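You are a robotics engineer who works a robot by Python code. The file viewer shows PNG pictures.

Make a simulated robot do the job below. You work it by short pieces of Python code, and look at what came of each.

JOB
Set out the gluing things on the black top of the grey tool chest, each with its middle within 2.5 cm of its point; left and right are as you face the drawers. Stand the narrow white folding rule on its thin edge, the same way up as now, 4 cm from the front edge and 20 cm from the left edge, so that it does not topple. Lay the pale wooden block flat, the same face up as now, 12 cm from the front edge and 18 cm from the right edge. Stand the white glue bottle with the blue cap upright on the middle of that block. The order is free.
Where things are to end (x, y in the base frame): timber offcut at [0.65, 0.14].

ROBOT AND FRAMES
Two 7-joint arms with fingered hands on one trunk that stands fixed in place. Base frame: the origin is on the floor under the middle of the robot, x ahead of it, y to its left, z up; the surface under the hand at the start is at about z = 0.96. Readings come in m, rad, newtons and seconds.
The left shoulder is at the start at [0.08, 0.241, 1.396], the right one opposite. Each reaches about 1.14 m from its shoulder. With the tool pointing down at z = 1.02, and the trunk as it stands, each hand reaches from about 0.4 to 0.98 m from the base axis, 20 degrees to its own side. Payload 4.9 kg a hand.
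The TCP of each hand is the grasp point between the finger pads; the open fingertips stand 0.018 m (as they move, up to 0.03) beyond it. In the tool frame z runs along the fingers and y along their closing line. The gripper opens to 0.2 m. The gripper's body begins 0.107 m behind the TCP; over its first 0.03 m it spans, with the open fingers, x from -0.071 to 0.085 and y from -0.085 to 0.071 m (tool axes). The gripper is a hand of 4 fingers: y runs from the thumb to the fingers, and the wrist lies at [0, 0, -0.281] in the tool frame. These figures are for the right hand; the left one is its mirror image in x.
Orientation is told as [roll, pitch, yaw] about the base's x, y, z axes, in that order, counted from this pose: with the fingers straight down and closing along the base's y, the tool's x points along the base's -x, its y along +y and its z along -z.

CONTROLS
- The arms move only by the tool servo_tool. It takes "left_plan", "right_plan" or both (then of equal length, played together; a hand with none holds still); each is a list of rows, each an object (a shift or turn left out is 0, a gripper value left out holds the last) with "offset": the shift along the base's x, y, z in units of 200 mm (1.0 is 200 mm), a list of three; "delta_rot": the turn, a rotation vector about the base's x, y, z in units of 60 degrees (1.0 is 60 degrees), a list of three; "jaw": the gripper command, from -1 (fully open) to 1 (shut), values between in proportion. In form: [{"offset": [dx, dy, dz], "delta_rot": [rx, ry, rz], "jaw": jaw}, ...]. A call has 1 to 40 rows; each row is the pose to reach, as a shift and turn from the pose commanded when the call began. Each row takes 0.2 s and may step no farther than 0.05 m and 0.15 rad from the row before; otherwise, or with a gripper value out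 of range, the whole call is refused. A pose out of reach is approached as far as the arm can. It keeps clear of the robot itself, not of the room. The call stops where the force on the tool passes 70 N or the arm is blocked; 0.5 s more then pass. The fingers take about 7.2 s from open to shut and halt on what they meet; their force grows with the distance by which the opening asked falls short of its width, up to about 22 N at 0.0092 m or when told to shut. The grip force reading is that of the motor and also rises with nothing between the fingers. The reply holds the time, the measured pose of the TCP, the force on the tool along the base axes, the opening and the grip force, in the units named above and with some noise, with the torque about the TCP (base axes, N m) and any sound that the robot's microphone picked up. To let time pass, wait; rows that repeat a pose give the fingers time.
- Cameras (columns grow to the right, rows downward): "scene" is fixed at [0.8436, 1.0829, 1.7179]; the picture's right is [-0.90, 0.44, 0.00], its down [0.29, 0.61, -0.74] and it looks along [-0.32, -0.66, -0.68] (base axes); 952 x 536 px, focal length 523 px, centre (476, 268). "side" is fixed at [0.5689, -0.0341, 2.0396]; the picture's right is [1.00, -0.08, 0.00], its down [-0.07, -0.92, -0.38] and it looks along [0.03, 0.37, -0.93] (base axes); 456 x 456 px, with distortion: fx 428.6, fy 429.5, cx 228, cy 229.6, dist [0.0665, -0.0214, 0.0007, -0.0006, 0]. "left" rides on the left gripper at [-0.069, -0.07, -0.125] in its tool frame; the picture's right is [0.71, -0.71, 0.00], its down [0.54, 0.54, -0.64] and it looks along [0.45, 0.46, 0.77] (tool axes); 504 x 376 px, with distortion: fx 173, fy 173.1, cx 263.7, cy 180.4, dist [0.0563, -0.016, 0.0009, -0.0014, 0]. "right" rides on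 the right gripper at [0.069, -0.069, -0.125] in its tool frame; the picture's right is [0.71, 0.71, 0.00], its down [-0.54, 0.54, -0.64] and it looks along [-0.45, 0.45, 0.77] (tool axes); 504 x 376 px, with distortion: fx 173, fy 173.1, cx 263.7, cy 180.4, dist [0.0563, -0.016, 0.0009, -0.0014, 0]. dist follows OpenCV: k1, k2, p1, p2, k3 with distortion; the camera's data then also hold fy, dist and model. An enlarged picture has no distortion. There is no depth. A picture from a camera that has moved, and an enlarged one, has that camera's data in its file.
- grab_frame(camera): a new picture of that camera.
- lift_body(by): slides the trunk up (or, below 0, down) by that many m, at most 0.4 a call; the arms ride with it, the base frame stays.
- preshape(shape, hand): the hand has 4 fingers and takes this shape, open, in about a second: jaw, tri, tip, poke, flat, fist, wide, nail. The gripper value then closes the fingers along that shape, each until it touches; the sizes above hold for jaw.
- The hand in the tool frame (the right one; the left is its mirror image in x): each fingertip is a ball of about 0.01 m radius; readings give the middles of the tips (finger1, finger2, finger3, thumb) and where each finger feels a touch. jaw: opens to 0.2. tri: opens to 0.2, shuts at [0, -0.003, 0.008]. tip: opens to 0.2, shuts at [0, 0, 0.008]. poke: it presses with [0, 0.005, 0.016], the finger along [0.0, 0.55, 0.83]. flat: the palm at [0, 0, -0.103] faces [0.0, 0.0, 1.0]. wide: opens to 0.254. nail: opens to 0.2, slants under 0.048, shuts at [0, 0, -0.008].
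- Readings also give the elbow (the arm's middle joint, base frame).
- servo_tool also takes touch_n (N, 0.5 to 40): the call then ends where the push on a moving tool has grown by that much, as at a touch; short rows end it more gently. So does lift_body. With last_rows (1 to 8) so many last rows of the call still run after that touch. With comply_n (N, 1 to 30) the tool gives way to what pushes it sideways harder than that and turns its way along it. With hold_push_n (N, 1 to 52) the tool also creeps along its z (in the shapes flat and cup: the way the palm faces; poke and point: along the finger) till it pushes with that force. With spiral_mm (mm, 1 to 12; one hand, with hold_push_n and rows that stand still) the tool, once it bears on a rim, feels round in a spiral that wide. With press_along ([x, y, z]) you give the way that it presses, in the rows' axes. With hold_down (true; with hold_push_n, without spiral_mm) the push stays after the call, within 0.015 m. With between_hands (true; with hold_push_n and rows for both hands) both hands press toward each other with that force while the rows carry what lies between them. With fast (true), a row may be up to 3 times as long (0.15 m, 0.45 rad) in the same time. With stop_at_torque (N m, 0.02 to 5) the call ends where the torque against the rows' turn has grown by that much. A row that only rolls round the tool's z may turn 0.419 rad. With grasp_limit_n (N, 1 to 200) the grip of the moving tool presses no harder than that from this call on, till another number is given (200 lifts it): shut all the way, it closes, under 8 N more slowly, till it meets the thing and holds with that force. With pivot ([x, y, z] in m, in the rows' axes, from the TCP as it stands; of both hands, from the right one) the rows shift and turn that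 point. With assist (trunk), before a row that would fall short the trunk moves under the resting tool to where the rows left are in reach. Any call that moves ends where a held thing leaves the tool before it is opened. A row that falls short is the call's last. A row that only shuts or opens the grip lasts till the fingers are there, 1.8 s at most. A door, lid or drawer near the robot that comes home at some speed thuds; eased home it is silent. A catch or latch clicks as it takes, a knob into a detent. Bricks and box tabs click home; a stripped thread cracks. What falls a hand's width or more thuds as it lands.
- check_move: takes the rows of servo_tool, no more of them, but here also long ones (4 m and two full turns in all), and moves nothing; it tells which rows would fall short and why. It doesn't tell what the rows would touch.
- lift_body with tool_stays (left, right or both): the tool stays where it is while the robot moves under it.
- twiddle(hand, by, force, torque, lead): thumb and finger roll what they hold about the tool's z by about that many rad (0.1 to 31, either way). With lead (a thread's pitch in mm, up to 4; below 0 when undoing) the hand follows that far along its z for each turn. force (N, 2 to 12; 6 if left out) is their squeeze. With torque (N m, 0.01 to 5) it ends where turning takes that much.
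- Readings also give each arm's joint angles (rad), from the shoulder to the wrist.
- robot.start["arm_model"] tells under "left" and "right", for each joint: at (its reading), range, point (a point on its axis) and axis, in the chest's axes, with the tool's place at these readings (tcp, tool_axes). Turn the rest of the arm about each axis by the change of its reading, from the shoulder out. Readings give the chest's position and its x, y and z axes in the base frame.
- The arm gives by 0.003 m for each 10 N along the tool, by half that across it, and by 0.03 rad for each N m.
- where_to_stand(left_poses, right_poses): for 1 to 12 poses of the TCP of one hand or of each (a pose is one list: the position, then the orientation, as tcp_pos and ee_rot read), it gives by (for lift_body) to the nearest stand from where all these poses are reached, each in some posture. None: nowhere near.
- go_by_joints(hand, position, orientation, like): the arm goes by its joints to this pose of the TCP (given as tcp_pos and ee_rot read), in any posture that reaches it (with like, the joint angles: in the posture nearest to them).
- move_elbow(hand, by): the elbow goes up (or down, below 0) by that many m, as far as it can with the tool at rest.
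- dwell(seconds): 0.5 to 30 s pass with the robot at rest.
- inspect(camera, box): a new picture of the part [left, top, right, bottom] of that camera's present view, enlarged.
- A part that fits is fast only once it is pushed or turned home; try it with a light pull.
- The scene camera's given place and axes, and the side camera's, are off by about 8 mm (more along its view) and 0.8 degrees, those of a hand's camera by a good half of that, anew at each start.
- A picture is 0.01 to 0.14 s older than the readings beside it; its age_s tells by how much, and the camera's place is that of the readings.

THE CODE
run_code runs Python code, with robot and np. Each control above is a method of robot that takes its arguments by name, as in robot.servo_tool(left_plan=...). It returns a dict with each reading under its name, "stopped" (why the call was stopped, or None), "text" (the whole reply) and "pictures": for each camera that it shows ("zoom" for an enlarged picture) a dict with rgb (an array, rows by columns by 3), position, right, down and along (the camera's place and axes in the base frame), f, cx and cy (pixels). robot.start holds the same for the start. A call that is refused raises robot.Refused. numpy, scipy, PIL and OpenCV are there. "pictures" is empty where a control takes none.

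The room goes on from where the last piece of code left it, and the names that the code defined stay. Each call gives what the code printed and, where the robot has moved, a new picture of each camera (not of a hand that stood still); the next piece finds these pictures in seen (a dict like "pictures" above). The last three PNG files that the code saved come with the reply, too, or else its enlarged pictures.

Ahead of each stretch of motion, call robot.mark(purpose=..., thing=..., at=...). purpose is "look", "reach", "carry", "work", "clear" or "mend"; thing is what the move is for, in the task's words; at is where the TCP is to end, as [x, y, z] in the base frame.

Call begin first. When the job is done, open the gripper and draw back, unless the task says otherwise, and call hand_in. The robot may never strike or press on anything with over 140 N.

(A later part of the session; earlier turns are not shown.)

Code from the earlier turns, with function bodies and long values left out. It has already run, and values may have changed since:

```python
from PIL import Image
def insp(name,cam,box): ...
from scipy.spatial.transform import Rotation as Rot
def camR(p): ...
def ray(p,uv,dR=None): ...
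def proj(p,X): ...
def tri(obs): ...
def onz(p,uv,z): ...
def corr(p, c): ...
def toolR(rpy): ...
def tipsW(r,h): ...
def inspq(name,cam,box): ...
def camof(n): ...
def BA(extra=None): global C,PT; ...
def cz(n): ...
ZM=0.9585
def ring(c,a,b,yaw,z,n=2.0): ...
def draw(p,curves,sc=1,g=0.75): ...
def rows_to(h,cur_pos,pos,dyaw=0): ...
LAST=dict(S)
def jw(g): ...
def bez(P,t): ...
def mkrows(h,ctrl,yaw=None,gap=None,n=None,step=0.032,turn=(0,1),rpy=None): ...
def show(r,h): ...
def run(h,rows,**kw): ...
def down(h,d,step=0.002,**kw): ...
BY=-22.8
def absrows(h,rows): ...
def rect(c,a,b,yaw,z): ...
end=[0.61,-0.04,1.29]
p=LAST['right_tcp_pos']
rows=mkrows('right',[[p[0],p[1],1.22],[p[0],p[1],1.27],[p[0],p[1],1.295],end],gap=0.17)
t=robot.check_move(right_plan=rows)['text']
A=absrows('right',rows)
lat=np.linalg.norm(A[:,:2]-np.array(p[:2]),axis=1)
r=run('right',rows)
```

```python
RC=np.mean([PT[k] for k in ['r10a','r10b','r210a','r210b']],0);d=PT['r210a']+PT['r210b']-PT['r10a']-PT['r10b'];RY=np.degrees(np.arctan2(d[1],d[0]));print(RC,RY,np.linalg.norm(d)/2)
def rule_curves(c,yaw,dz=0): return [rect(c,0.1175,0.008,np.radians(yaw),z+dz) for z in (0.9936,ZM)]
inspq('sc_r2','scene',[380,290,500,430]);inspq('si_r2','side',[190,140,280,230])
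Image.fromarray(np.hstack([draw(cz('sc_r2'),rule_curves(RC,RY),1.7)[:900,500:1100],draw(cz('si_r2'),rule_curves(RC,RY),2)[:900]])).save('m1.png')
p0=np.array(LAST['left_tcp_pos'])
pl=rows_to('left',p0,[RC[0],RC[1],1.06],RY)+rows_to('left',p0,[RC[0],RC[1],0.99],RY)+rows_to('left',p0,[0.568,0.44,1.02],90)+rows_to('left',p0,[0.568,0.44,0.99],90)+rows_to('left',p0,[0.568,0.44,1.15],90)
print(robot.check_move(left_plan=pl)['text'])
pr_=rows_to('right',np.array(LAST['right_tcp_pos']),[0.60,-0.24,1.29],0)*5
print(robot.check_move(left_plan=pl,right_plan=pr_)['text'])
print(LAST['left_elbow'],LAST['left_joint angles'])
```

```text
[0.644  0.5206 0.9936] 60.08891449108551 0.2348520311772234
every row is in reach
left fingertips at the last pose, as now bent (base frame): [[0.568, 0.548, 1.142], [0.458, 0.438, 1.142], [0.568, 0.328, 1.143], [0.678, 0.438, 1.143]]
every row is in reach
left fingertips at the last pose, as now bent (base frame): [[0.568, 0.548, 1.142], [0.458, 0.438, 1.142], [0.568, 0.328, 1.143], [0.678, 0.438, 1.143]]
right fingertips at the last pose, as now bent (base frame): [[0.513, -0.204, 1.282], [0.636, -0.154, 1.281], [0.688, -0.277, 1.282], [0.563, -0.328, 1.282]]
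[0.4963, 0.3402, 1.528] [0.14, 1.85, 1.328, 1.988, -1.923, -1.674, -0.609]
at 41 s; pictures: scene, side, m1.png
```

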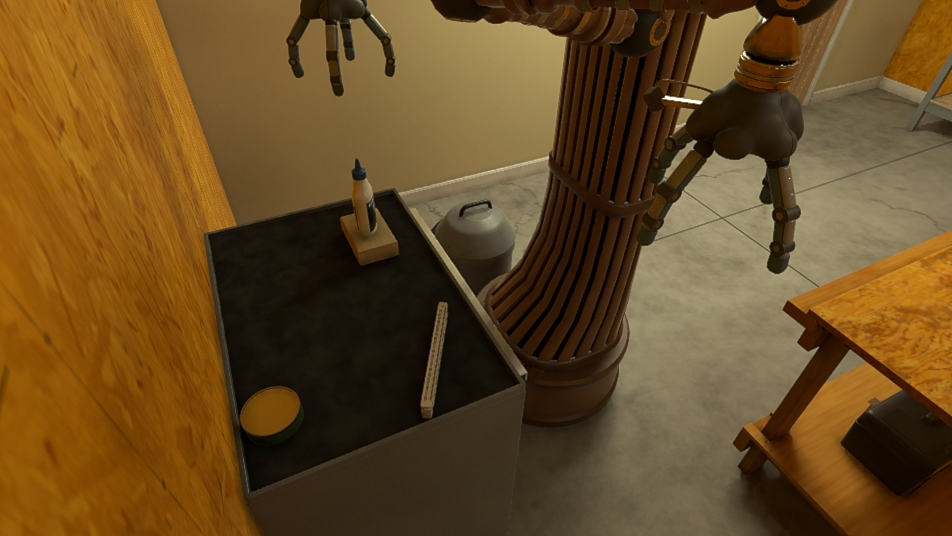

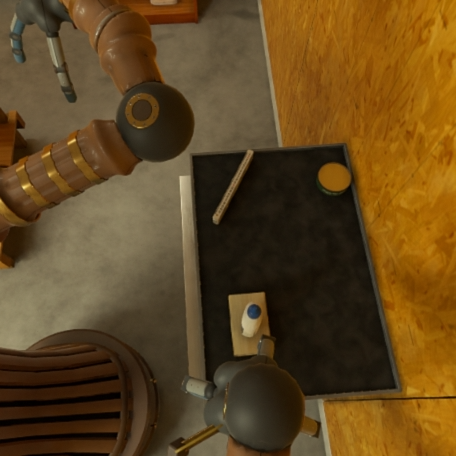

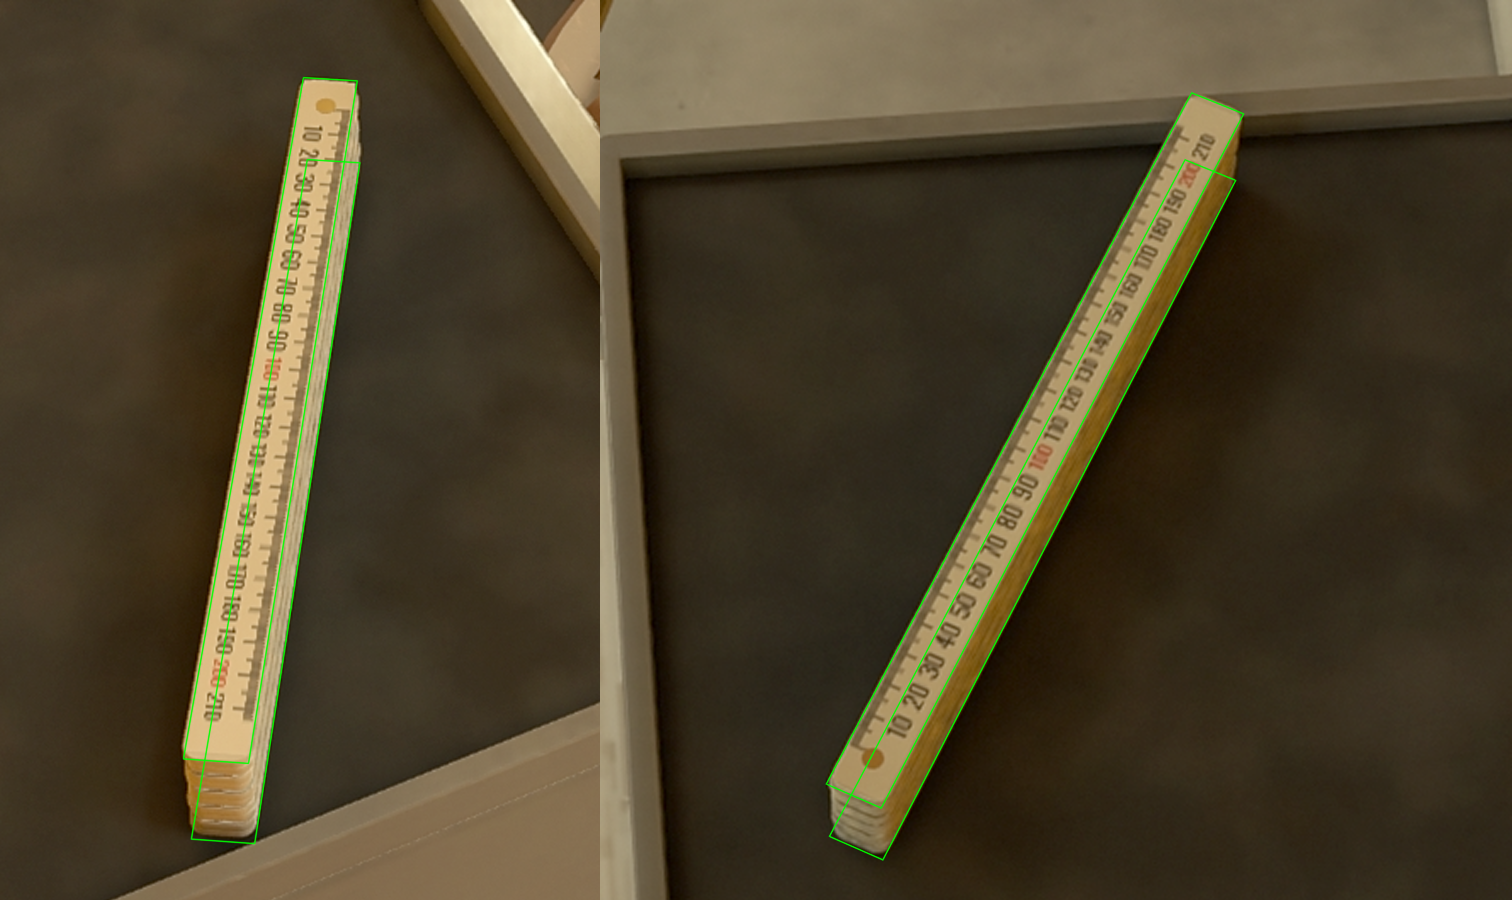

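```python
robot.mark(purpose='reach',thing='white folding rule',at=[0.644,0.5206,0.991])
r=robot.preshape(shape='tip',hand='left');LAST.update(r);print(r['left_fingertips'])
rl=mkrows('left',[[0.52,0.585,1.29],[RC[0],RC[1],1.19],[RC[0],RC[1],1.045]],yaw=RY,gap=0.06,n=26,turn=(0,0.9))
rr=mkrows('right',[[0.60,-0.21,1.29]],gap=0.2,n=14);rr+= [rr[-1]]*(len(rl)-len(rr))
t=robot.check_move(left_plan=rl,right_plan=rr)['text'];print(t);assert t.startswith('every')
r=robot.servo_tool(left_plan=rl,right_plan=rr);LAST.update(r);show(r,'left')
inspq('l_r1','left',[140,40,390,240]);inspq('sc_r3','scene',[340,240,530,430])
Image.fromarray(draw(cz('l_r1'),rule_curves(RC,RY),2)).save('m1.png');Image.fromarray(draw(cz('sc_r3'),rule_curves(RC,RY),1.5)).save('m2.png')
```

```text
[[-0.1429, 0.0, -0.0097], [0.0004, 0.1097, 0.0084], [0.1422, 0.0002, -0.0102], [-0.0002, -0.1097, 0.0083]]
every row is in reach
left fingertips at the last pose, as now bent (base frame): [[0.715, 0.643, 1.056], [0.548, 0.574, 1.038], [0.573, 0.396, 1.055], [0.739, 0.464, 1.037]]
right fingertips at the last pose, as now bent (base frame): [[0.513, -0.175, 1.282], [0.636, -0.124, 1.281], [0.687, -0.248, 1.282], [0.563, -0.299, 1.282]]
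t 48.0 stopped None
   left_tcp_pos: [0.645, 0.5179, 1.0454]
   left_ee_rot: [0.004, 0.001, 1.052]
   left_ft_force: [-0.7, -0.7, 0.6]
   left_torque: [-0.01, -0.01, 0.01]
   left_finger_gap: 0.059
   left_grasp_force: 0.1
   left_shape: tip
   left_fingertips: [[-0.1464, -0.0009, -0.0127], [-0.0003, 0.0398, 0.0078], [0.146, 0.0001, -0.0134], [0.0001, -0.0388, 0.0087]]
   left_joint angles: [-0.358, 1.466, 1.611, 1.71, -1.459, -1.545, 1.265]
   left_elbow: [0.5067, 0.1253, 1.3454]
   left joints allow a turn about the tool's z of: [4.363, -1.571]
   right joints allow a turn about the tool's z of: [2.443, -2.967]
   trunk travel left (down, up): [-0.413, 0.427]
   chest position: [0.0071, -0.0012, 1.3935]
at 48 s; pictures: scene, right, left, side, m1.png, m2.png
```

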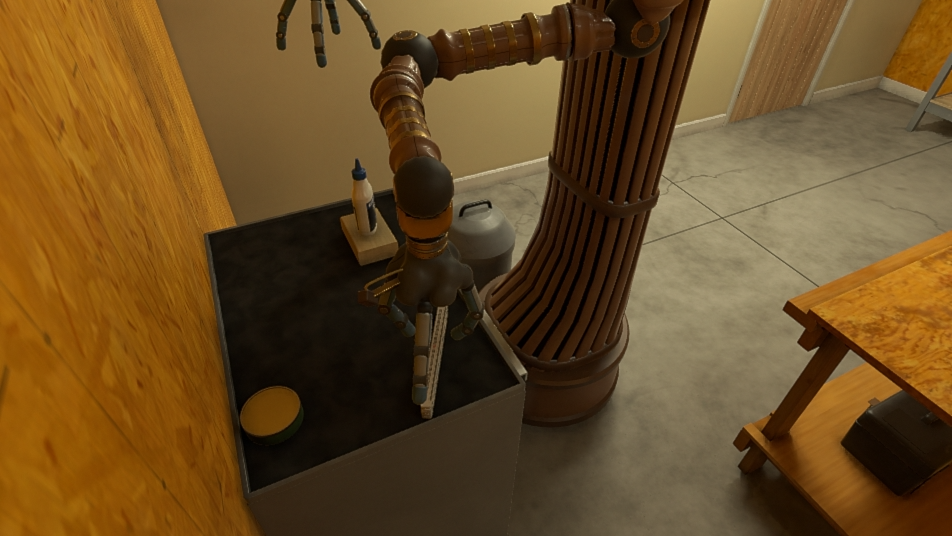

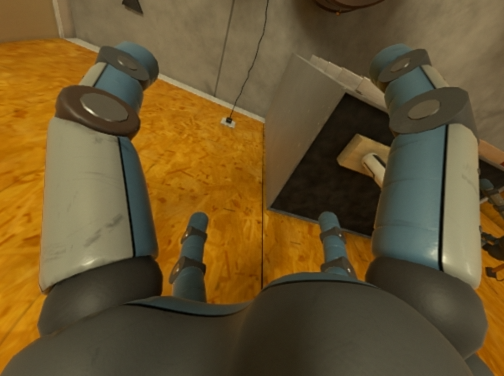

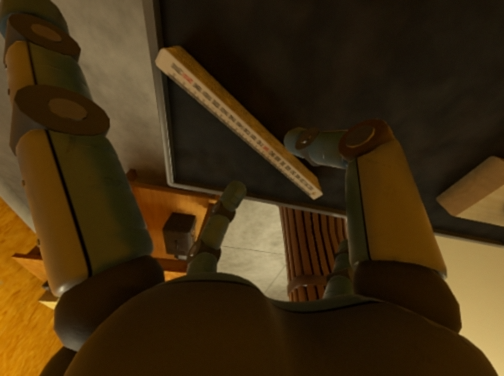

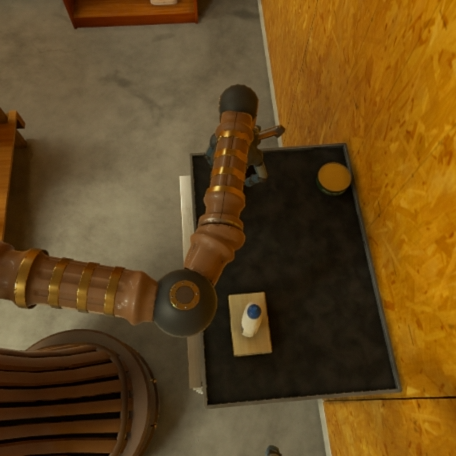

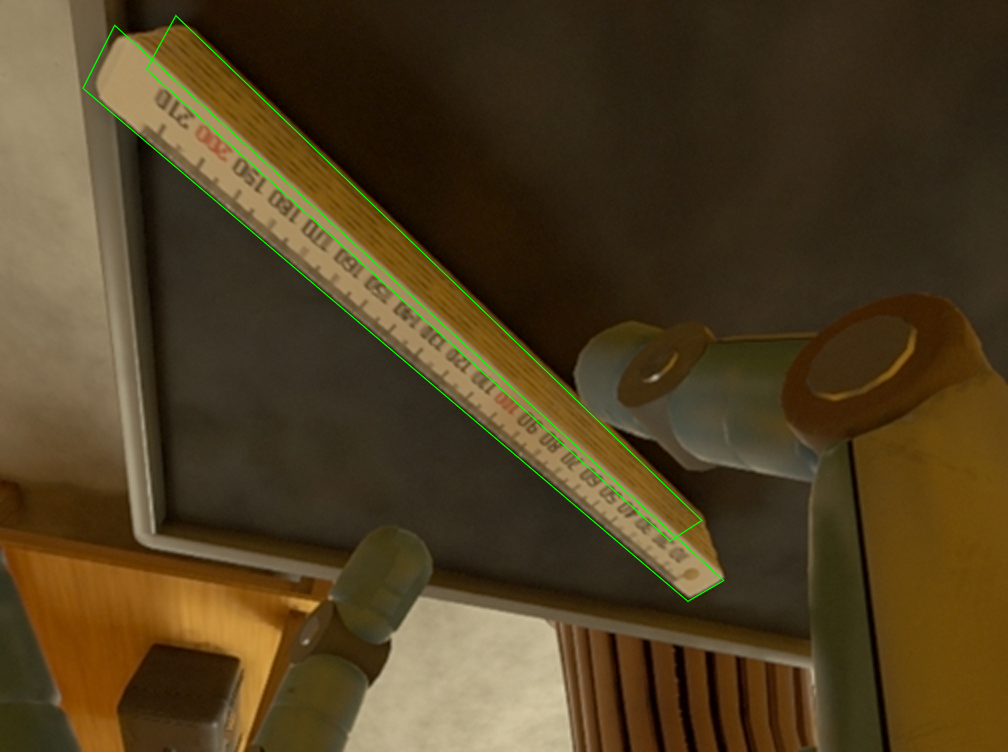

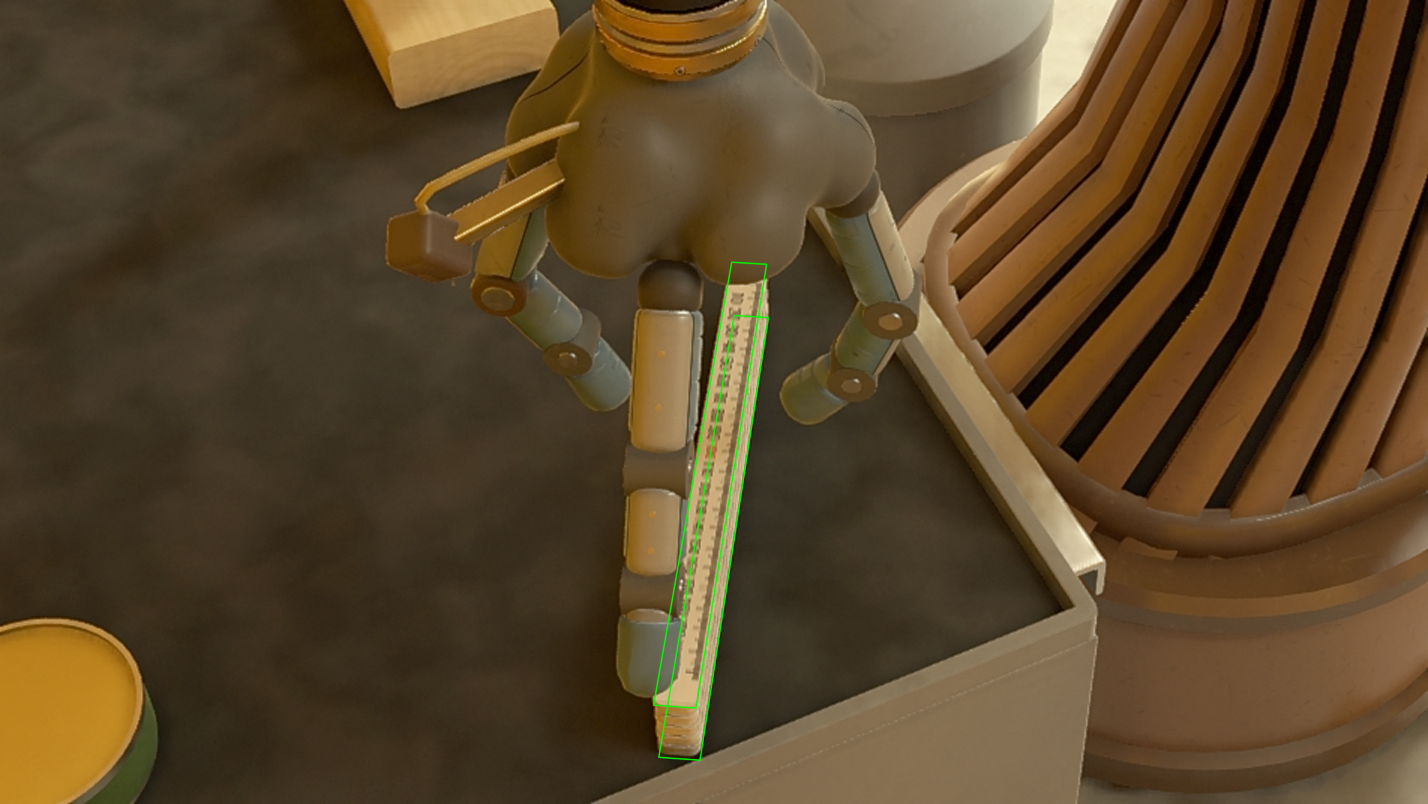

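```python
r=run('left',mkrows('left',[[0.644,0.5200,0.990]],yaw=RY,gap=0.045,n=7))
inspq('l_r2','left',[110,60,390,280])
Image.fromarray(draw(cz('l_r2'),rule_curves(RC,RY),2)).save('m1.png')
print('rule in tool',toolR(r['left_ee_rot']).T@(RC-np.array(r['left_tcp_pos'])))
```

```text
t 49.7 stopped None
   left_tcp_pos: [0.6405, 0.5205, 0.9903]
   left_ee_rot: [-0.001, -0.005, 1.042]
   left_ft_force: [0.2, 0.4, -0.3]
   left_torque: [-0.01, -0.01, 0.02]
   left_finger_gap: 0.045
   left_grasp_force: 0.0
   left_shape: tip
   left_fingertips: [[-0.1464, -0.0009, -0.0127], [-0.0001, 0.0328, 0.0072], [0.145, 0.0001, -0.0129], [0.0005, -0.0323, 0.0082]]
   left_joint angles: [-0.356, 1.393, 1.665, 1.698, -1.374, -1.496, 1.253]
   left_elbow: [0.5045, 0.1283, 1.3093]
   left joints allow a turn about the tool's z of: [4.538, -1.745]
   trunk travel left (down, up): [-0.413, 0.427]
   chest position: [0.007, -0.0014, 1.3935]
rule in tool [-0.0018 -0.0029 -0.0032]
at 50 s; pictures: scene, left, side, m1.png
```

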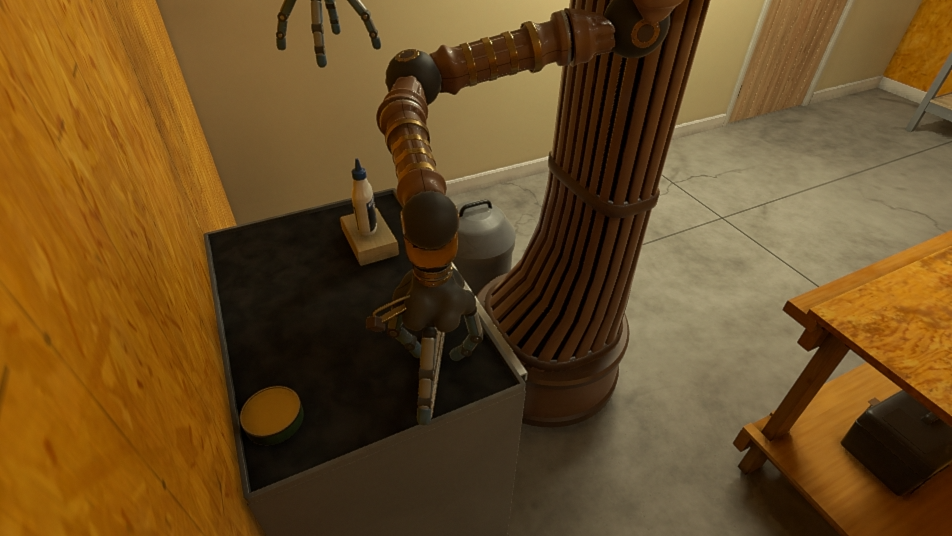

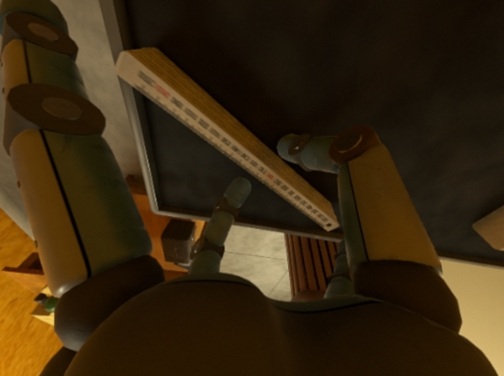

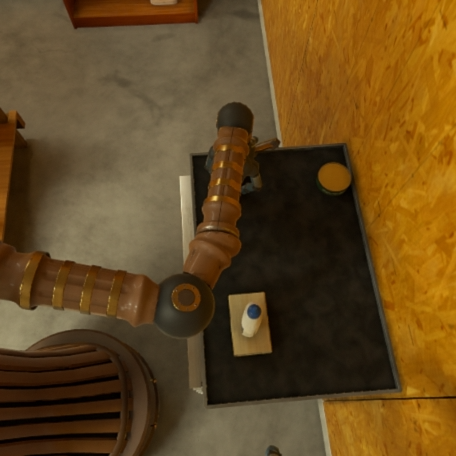

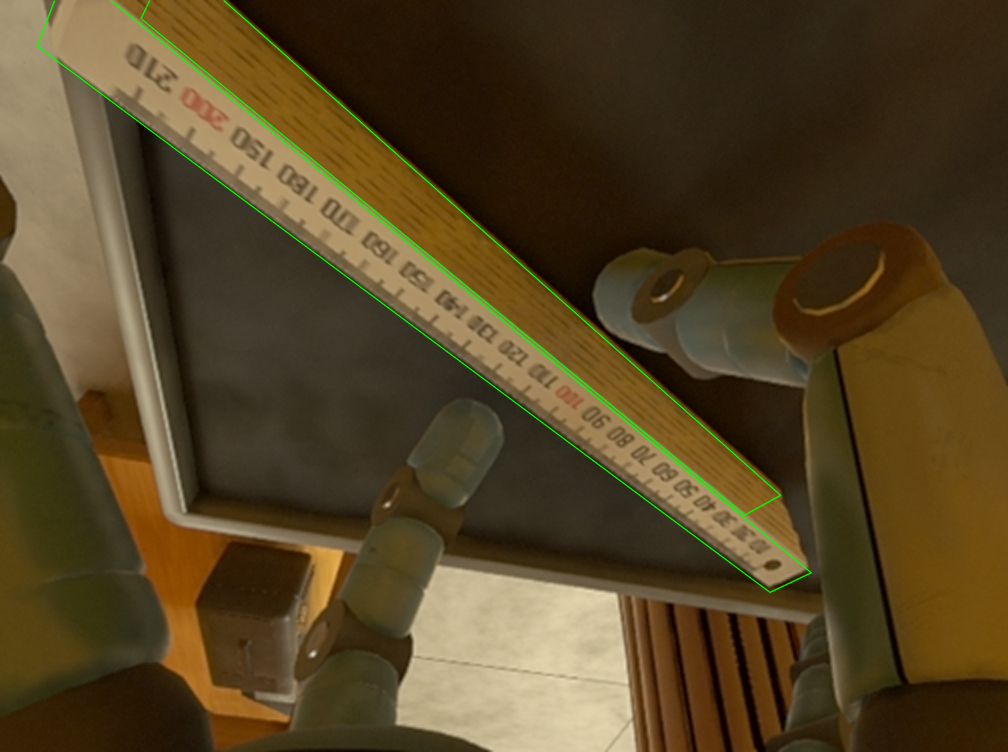

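```python
r=run('left',[{'offset':[0.0028/0.2,0,0],'jaw':jw(0.034)}])
e=toolR(r['left_ee_rot']).T@(RC-np.array(r['left_tcp_pos']));print(e)
if abs(e[1])<0.0018:
    r=run('left',[{'jaw':1.0}]*5,grasp_limit_n=14)
    inspq('l_r3','left',[100,30,390,260]);inspq('sc_r4','scene',[360,290,500,430])
    Image.fromarray(draw(cz('l_r3'),rule_curves(RC,RY),2)).save('m1.png');Image.fromarray(draw(cz('sc_r4'),rule_curves(RC,RY),1.3)).save('m2.png')
```

```text
t 50.4 stopped None
   left_tcp_pos: [0.6427, 0.5198, 0.9898]
   left_ee_rot: [-0.001, -0.005, 1.044]
   left_ft_force: [-1.0, 0.0, -0.1]
   left_torque: [-0.01, -0.03, 0.02]
   left_finger_gap: 0.0375
   left_grasp_force: 5.1
   left_shape: tip
   left_fingertips: [[-0.1444, -0.0003, -0.0134], [-0.0004, 0.0263, 0.0069], [0.145, 0.0001, -0.0129], [0.0002, -0.0271, 0.0081]]
   left_joint angles: [-0.354, 1.393, 1.665, 1.691, -1.374, -1.496, 1.262]
   left_elbow: [0.5078, 0.1234, 1.309]
   left joints allow a turn about the tool's z of: [4.538, -1.745]
   trunk travel left (down, up): [-0.413, 0.427]
   chest position: [0.0071, -0.0013, 1.3935]
[-0.0013 -0.0007 -0.0038]
t 52.8 stopped None
   left_tcp_pos: [0.6431, 0.5196, 0.9895]
   left_ee_rot: [-0.001, -0.008, 1.041]
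   left_ft_force: [-0.2, -0.6, 0.5]
   left_mean force: [0.0, -0.05, -0.01]
   left_torque: [0.05, -0.02, 0.0]
   left_finger_gap: 0.0133
   left_grasp_force: 14.1
   left_shape: tip
   left_fingertips: [[-0.1284, -0.0001, 0.0004], [0.0001, 0.0155, 0.0076], [0.1281, -0.0001, -0.0006], [-0.0003, -0.0156, 0.0077]]
   left_touch: [[-0.1181, -0.0003, -0.0037], [0.0001, 0.0085, 0.0083], [0.1172, -0.0005, -0.0073], [-0.0004, -0.0082, 0.008]]
   left_joint angles: [-0.356, 1.393, 1.665, 1.691, -1.372, -1.494, 1.262]
   left_elbow: [0.5078, 0.1234, 1.309]
   left joints allow a turn about the tool's z of: [4.538, -1.745]
   trunk travel left (down, up): [-0.413, 0.427]
   chest position: [0.0071, -0.0013, 1.3935]
at 53 s; pictures: scene, left, side, m1.png, m2.png
```

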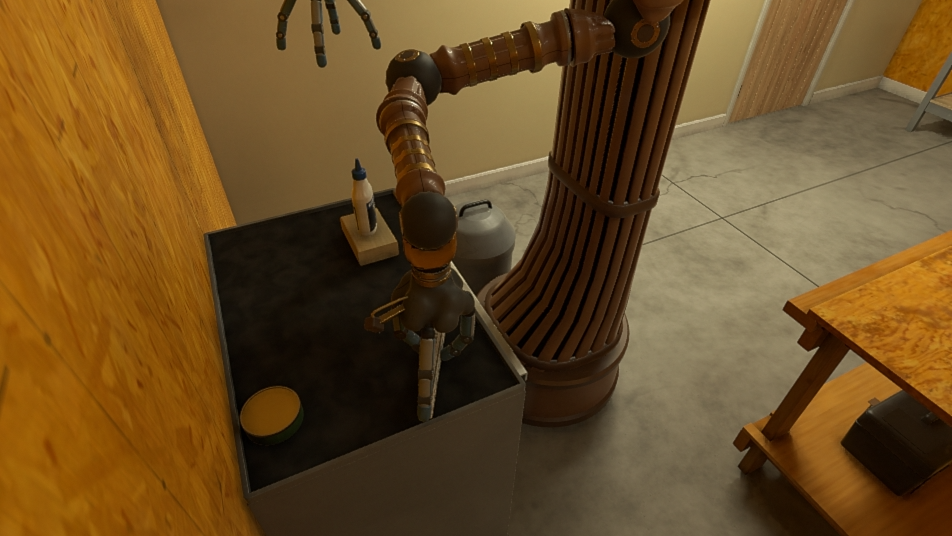

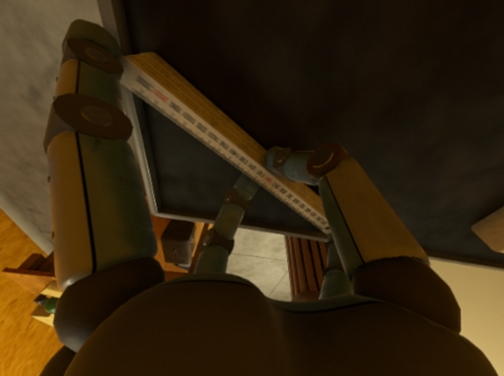

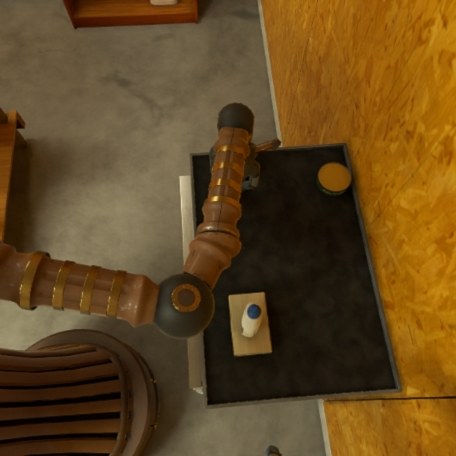

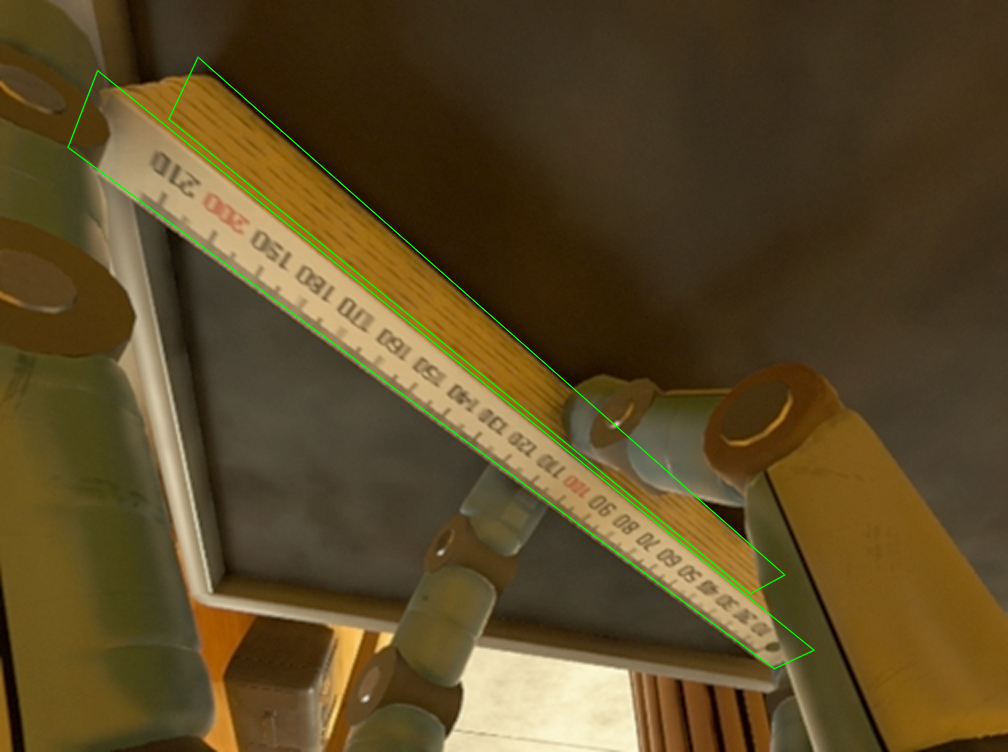

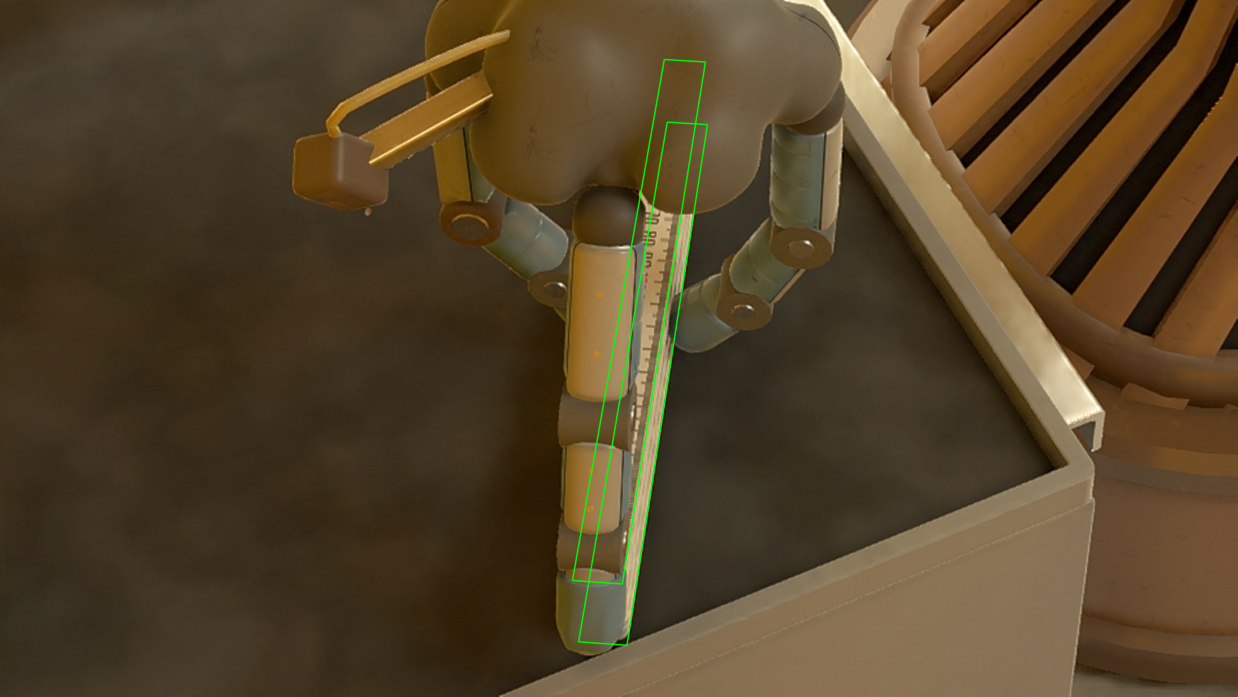

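```python
robot.mark(purpose='carry',thing='white folding rule',at=[0.568,0.439,0.990])
p=LAST['left_tcp_pos']
Rg=Rot.from_euler('z',np.radians(90-RY))*Rot.from_euler('xyz',LAST['left_ee_rot'])
rows=mkrows('left',[[p[0],p[1],1.04],[0.568,0.439,1.05],[0.568,0.439,0.999]],rpy=Rg.as_euler('xyz'),n=14,turn=(0.1,0.9))
t=robot.check_move(left_plan=rows)['text'];print(t);assert t.startswith('every')
r=run('left',rows)
inspq('l_r4','left',[100,30,390,260]);inspq('sc_r5','scene',[390,250,540,400])
c=r['left_tcp_pos']
Image.fromarray(draw(cz('l_r4'),rule_curves(c,90,c[2]-0.9897),2)).save('m1.png');Image.fromarray(draw(cz('sc_r5'),rule_curves(c,90,c[2]-0.9897),1.3)).save('m2.png')
```

```text
every row is in reach
left fingertips at the last pose, as now bent (base frame): [[0.571, 0.569, 1.0], [0.555, 0.44, 0.991], [0.57, 0.312, 0.999], [0.585, 0.44, 0.992]]
t 56.0 stopped None
   left_tcp_pos: [0.5694, 0.439, 0.9982]
   left_ee_rot: [-0.003, -0.003, 1.565]
   left_ft_force: [-0.4, 0.0, -1.4]
   left_torque: [0.0, -0.01, -0.01]
   left_finger_gap: 0.0133
   left_grasp_force: 14.4
   left_shape: tip
   left_fingertips: [[-0.1284, -0.0001, 0.0004], [0.0001, 0.0155, 0.0076], [0.1277, 0.0004, -0.0001], [-0.0003, -0.0156, 0.0077]]
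   left_touch: [[-0.1193, 0.0006, -0.0042], [0.0003, 0.0086, 0.0082], [0.1162, 0.0001, -0.0049], [0.0006, -0.0083, 0.0081]]
   left_joint angles: [-0.571, 1.422, 1.728, 2.002, -1.361, -1.487, 1.682]
   left_elbow: [0.472, 0.0367, 1.3218]
   left joints allow a turn about the tool's z of: [4.887, -1.222]
   trunk travel left (down, up): [-0.413, 0.427]
   chest position: [0.0076, -0.0006, 1.3955]
at 56 s; pictures: scene, left, side, m1.png, m2.png
```

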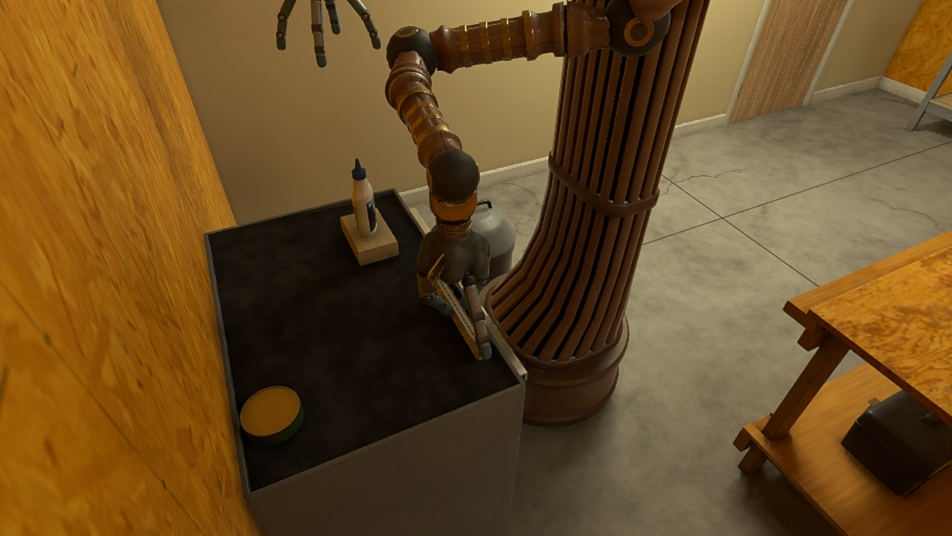

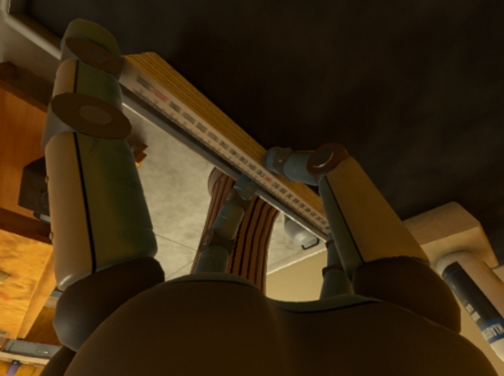

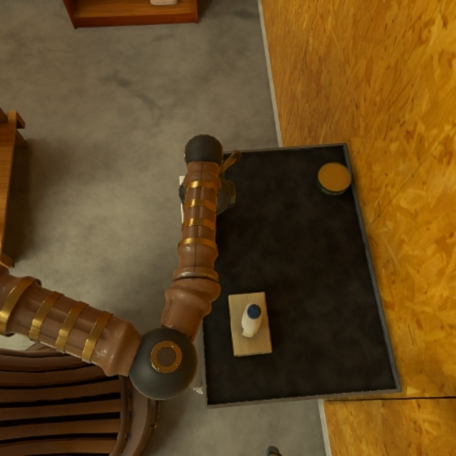

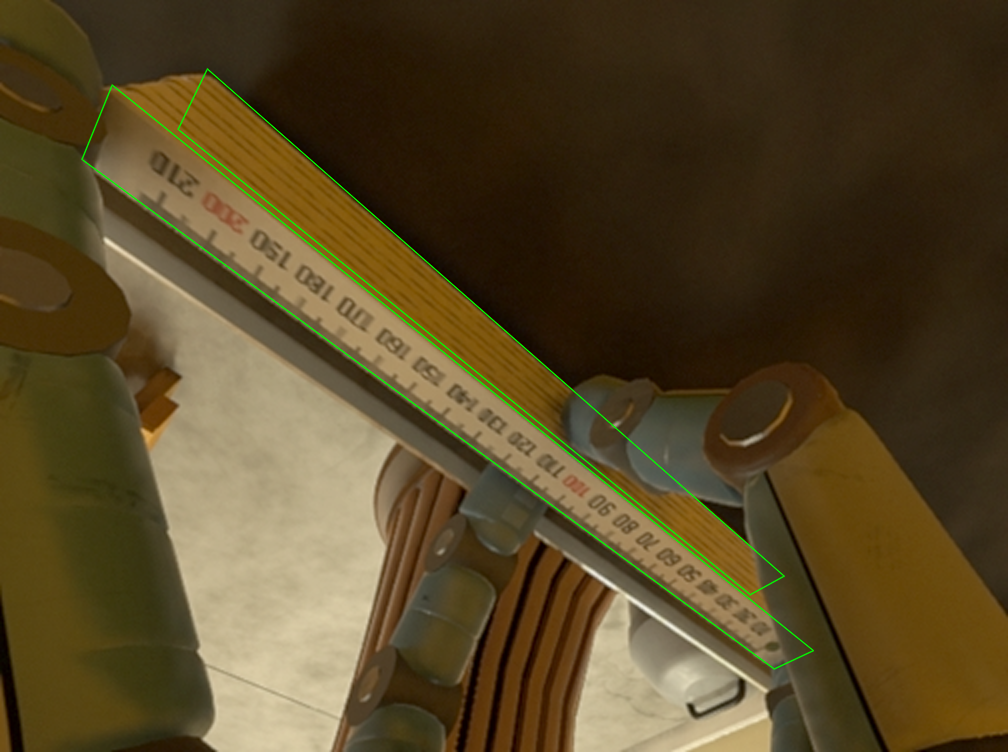

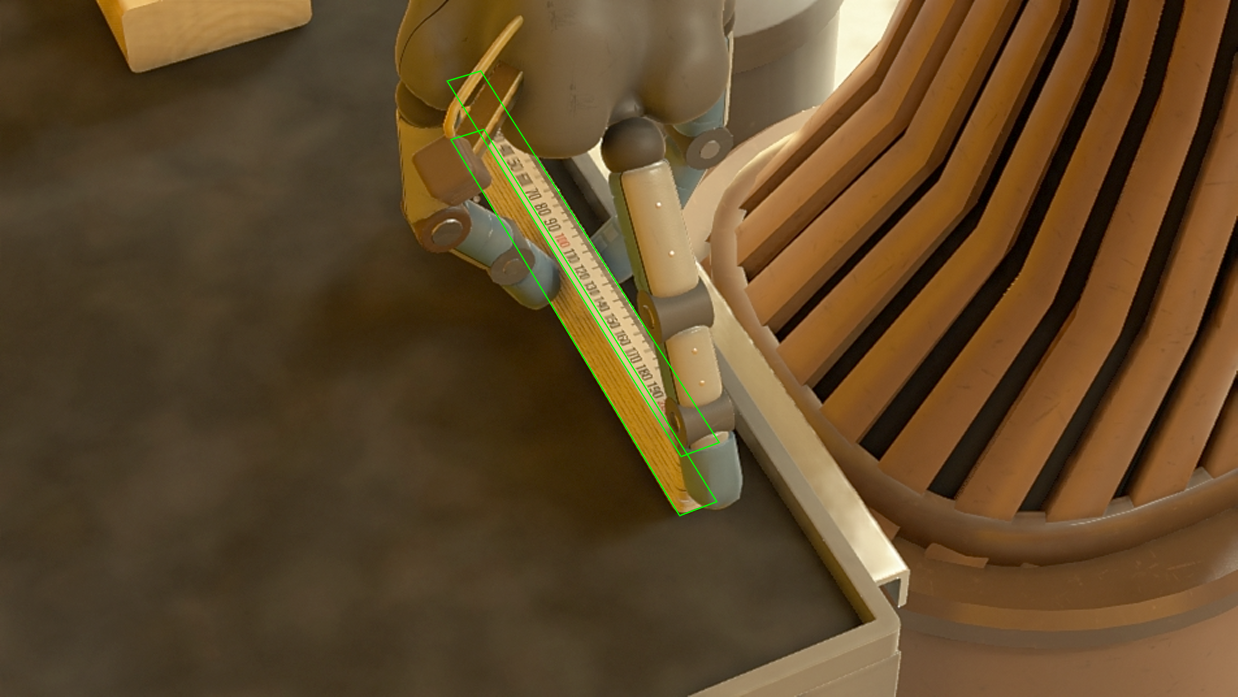

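```python
r=down('left',0.012,step=0.0015,touch_n=2.5)
```

```text
t 58.4 stopped stopped in row 8 (left hand): the force on the tool changed by as much as was asked; the commanded pose now lies on the row's line, as far along as the tool got
   left_tcp_pos: [0.5695, 0.4398, 0.9889]
   left_ee_rot: [-0.001, -0.006, 1.572]
   left_ft_force: [0.4, 0.3, -1.2]
   left_torque: [0.03, -0.03, 0.04]
   left_finger_gap: 0.0133
   left_grasp_force: 14.4
   left_shape: tip
   left_fingertips: [[-0.1279, -0.0001, -0.0001], [0.0001, 0.0155, 0.0076], [0.1281, -0.0005, 0.0002], [-0.0003, -0.0156, 0.0077]]
   left_touch: [[-0.1177, -0.0002, -0.0043], [-0.0001, 0.0091, 0.0086], [0.1164, 0.0004, -0.0062], [0.0003, -0.0079, 0.0083]]
   left_joint angles: [-0.572, 1.41, 1.74, 1.995, -1.347, -1.477, 1.696]
   left_elbow: [0.4742, 0.0369, 1.3162]
   left joints allow a turn about the tool's z of: [4.887, -1.222]
   trunk travel left (down, up): [-0.413, 0.427]
   chest position: [0.0078, -0.0005, 1.3954]
   stopped in row 8 (left hand): the force on the tool changed by as much as was asked; the commanded pose now lies on the row's line, as far along as the tool got
at 58 s; pictures: scene, left, side
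```

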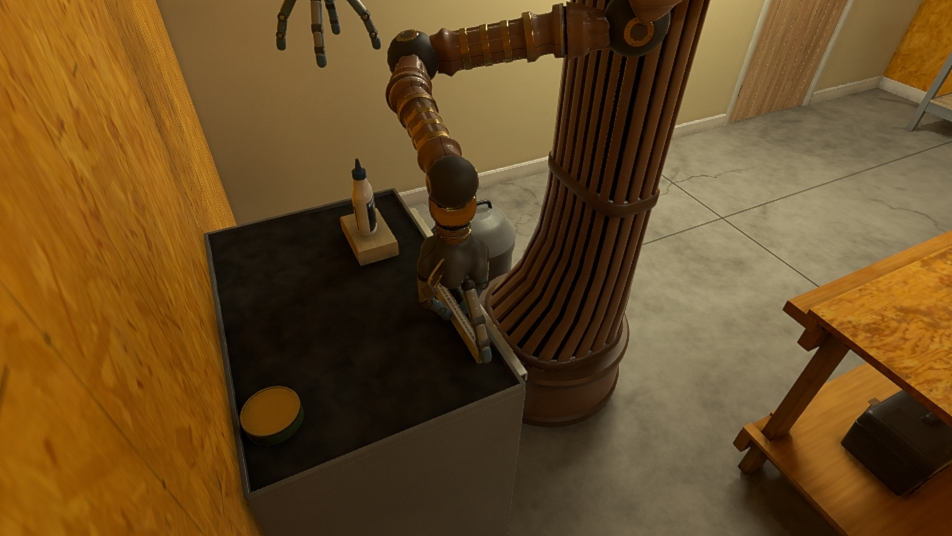

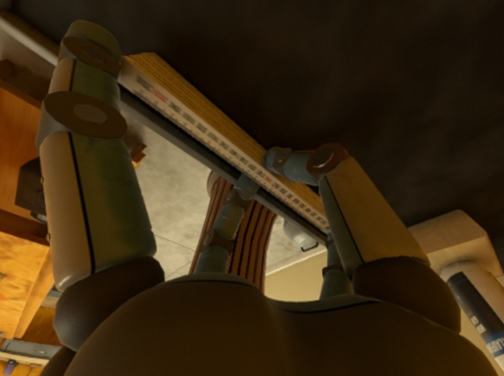

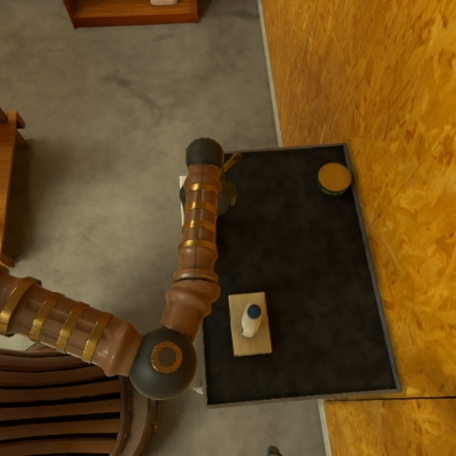

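```python
endL=[0.46,0.62,1.24]
robot.mark(purpose='clear',thing='white folding rule',at=endL)
r=run('left',[{'jaw':jw(0.042)}]*3)
```

```text
t 60.4 stopped None
   left_tcp_pos: [0.5697, 0.4412, 0.9889]
   left_ee_rot: [-0.002, -0.004, 1.57]
   left_ft_force: [-0.3, -0.2, 0.4]
   left_mean force: [-0.08, -0.17, 0.03]
   left_torque: [-0.01, 0.02, 0.01]
   left_finger_gap: 0.0415
   left_grasp_force: 0.2
   left_shape: tip
   left_fingertips: [[-0.1462, 0.0002, -0.0132], [0.0002, 0.0299, 0.0082], [0.1429, 0.0002, -0.0105], [-0.0008, -0.0316, 0.0079]]
   left_joint angles: [-0.569, 1.41, 1.742, 1.993, -1.346, -1.478, 1.695]
   left_elbow: [0.472, 0.0369, 1.3179]
   left joints allow a turn about the tool's z of: [4.887, -1.222]
   trunk travel left (down, up): [-0.413, 0.427]
   chest position: [0.0076, -0.0006, 1.3955]
at 60 s; pictures: scene, left, side
```

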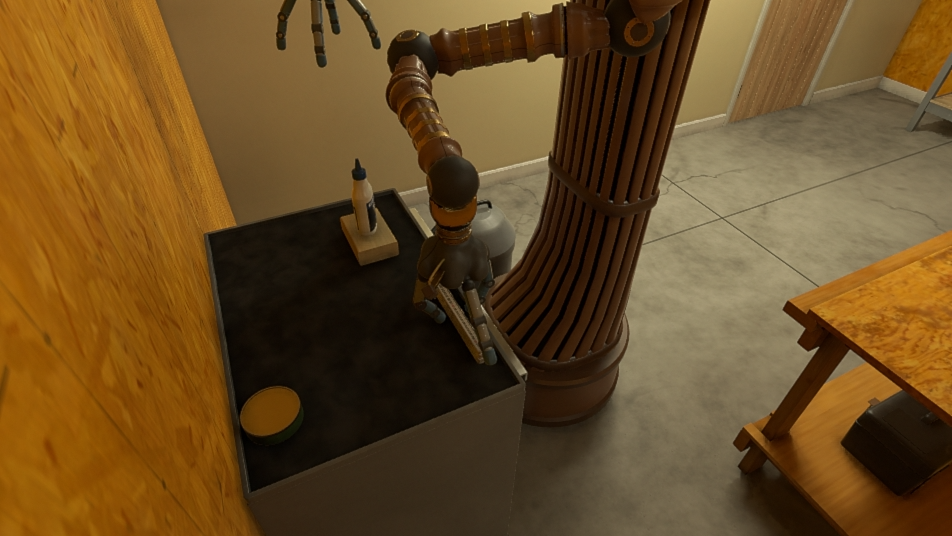

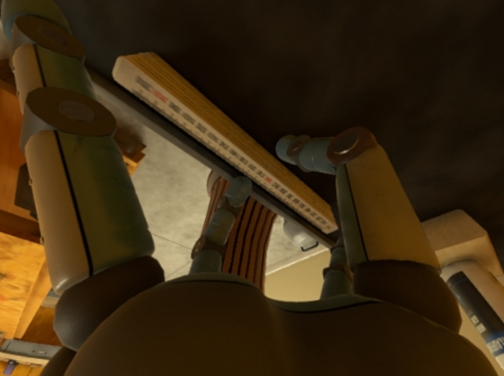

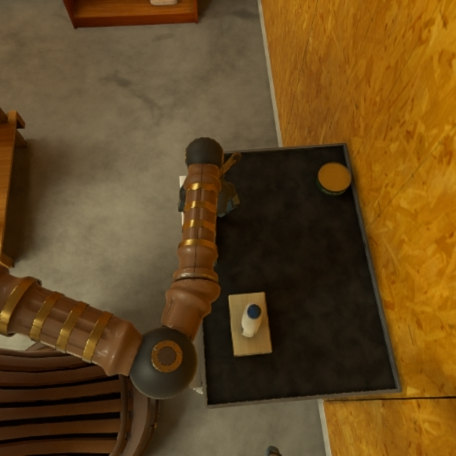

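```python
endL=[0.35,0.68,1.27]
robot.mark(purpose='clear',thing='white folding rule',at=endL)
p=LAST['left_tcp_pos']
rows=mkrows('left',[[p[0],p[1],1.10],[p[0],p[1],1.17],[0.53,0.49,1.24],endL],gap=lambda u:0.042 if u<0.03 else 0.2,n=24)
A=absrows('left',rows);lat=np.linalg.norm(A[:,:2]-np.array(p[:2]),axis=1);print(np.c_[A,lat][:8])
t=robot.check_move(left_plan=rows)['text'];print(t);assert t.startswith('every') and lat[A[:,2]<1.05].max()<0.002
r=run('left',rows)
inspq('sc_f','scene',[300,140,560,400]);inspq('si_f','side',[170,140,400,410]);inspq('sc_f2','scene',[310,150,430,275])
cur=rule_curves([0.5695,0.44],90)+[rect([0.649,0.1395],0.0445,0.0707,0,0.9972),ring([0.649,0.1395],0.021,0.033,np.radians(BY),0.9992,2.3),ring([0.649,0.1395],0.003,0.003,0,1.1346+0.0387)]
Image.fromarray(draw(cz('sc_f'),cur,1.7)).save('m1.png');Image.fromarray(draw(cz('si_f'),cur,2)).save('m2.png');Image.fromarray(draw(cz('sc_f2'),cur,1.2)).save('m3.png')
```

```text
[[0.5697 0.4412 0.9914 0.    ]
 [0.5697 0.4412 0.9987 0.    ]
 [0.5697 0.4412 1.0103 0.    ]
 [0.5696 0.4413 1.0257 0.0002]
 [0.5693 0.4417 1.0447 0.0006]
 [0.5685 0.4427 1.0666 0.0019]
 [0.5666 0.4449 1.0909 0.0049]
 [0.5626 0.4495 1.1169 0.0109]]
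every row is in reach
left fingertips at the last pose, as now bent (base frame): [[0.351, 0.825, 1.283], [0.321, 0.679, 1.262], [0.35, 0.536, 1.28], [0.382, 0.679, 1.262]]
t 66.1 stopped None
   left_tcp_pos: [0.3501, 0.6797, 1.2689]
   left_ee_rot: [-0.004, -0.002, 1.57]
   left_ft_force: [0.3, 1.2, -0.1]
   left_torque: [-0.02, 0.02, -0.05]
   left_finger_gap: 0.1991
   left_grasp_force: 0.1
   left_shape: tip
   left_fingertips: [[-0.1462, 0.0002, -0.0132], [0.0, 0.1098, 0.0087], [0.1429, 0.0002, -0.0105], [-0.0003, -0.1099, 0.0073]]
   left_joint angles: [0.049, 1.791, 1.358, 2.004, -1.852, -1.665, 1.052]
   left_elbow: [0.511, 0.3013, 1.5012]
   left joints allow a turn about the tool's z of: [4.189, -1.92]
   trunk travel left (down, up): [-0.413, 0.427]
   chest position: [0.0056, 0.0001, 1.3944]
at 66 s; pictures: scene, left, side, m1.png, m2.png, m3.png
```

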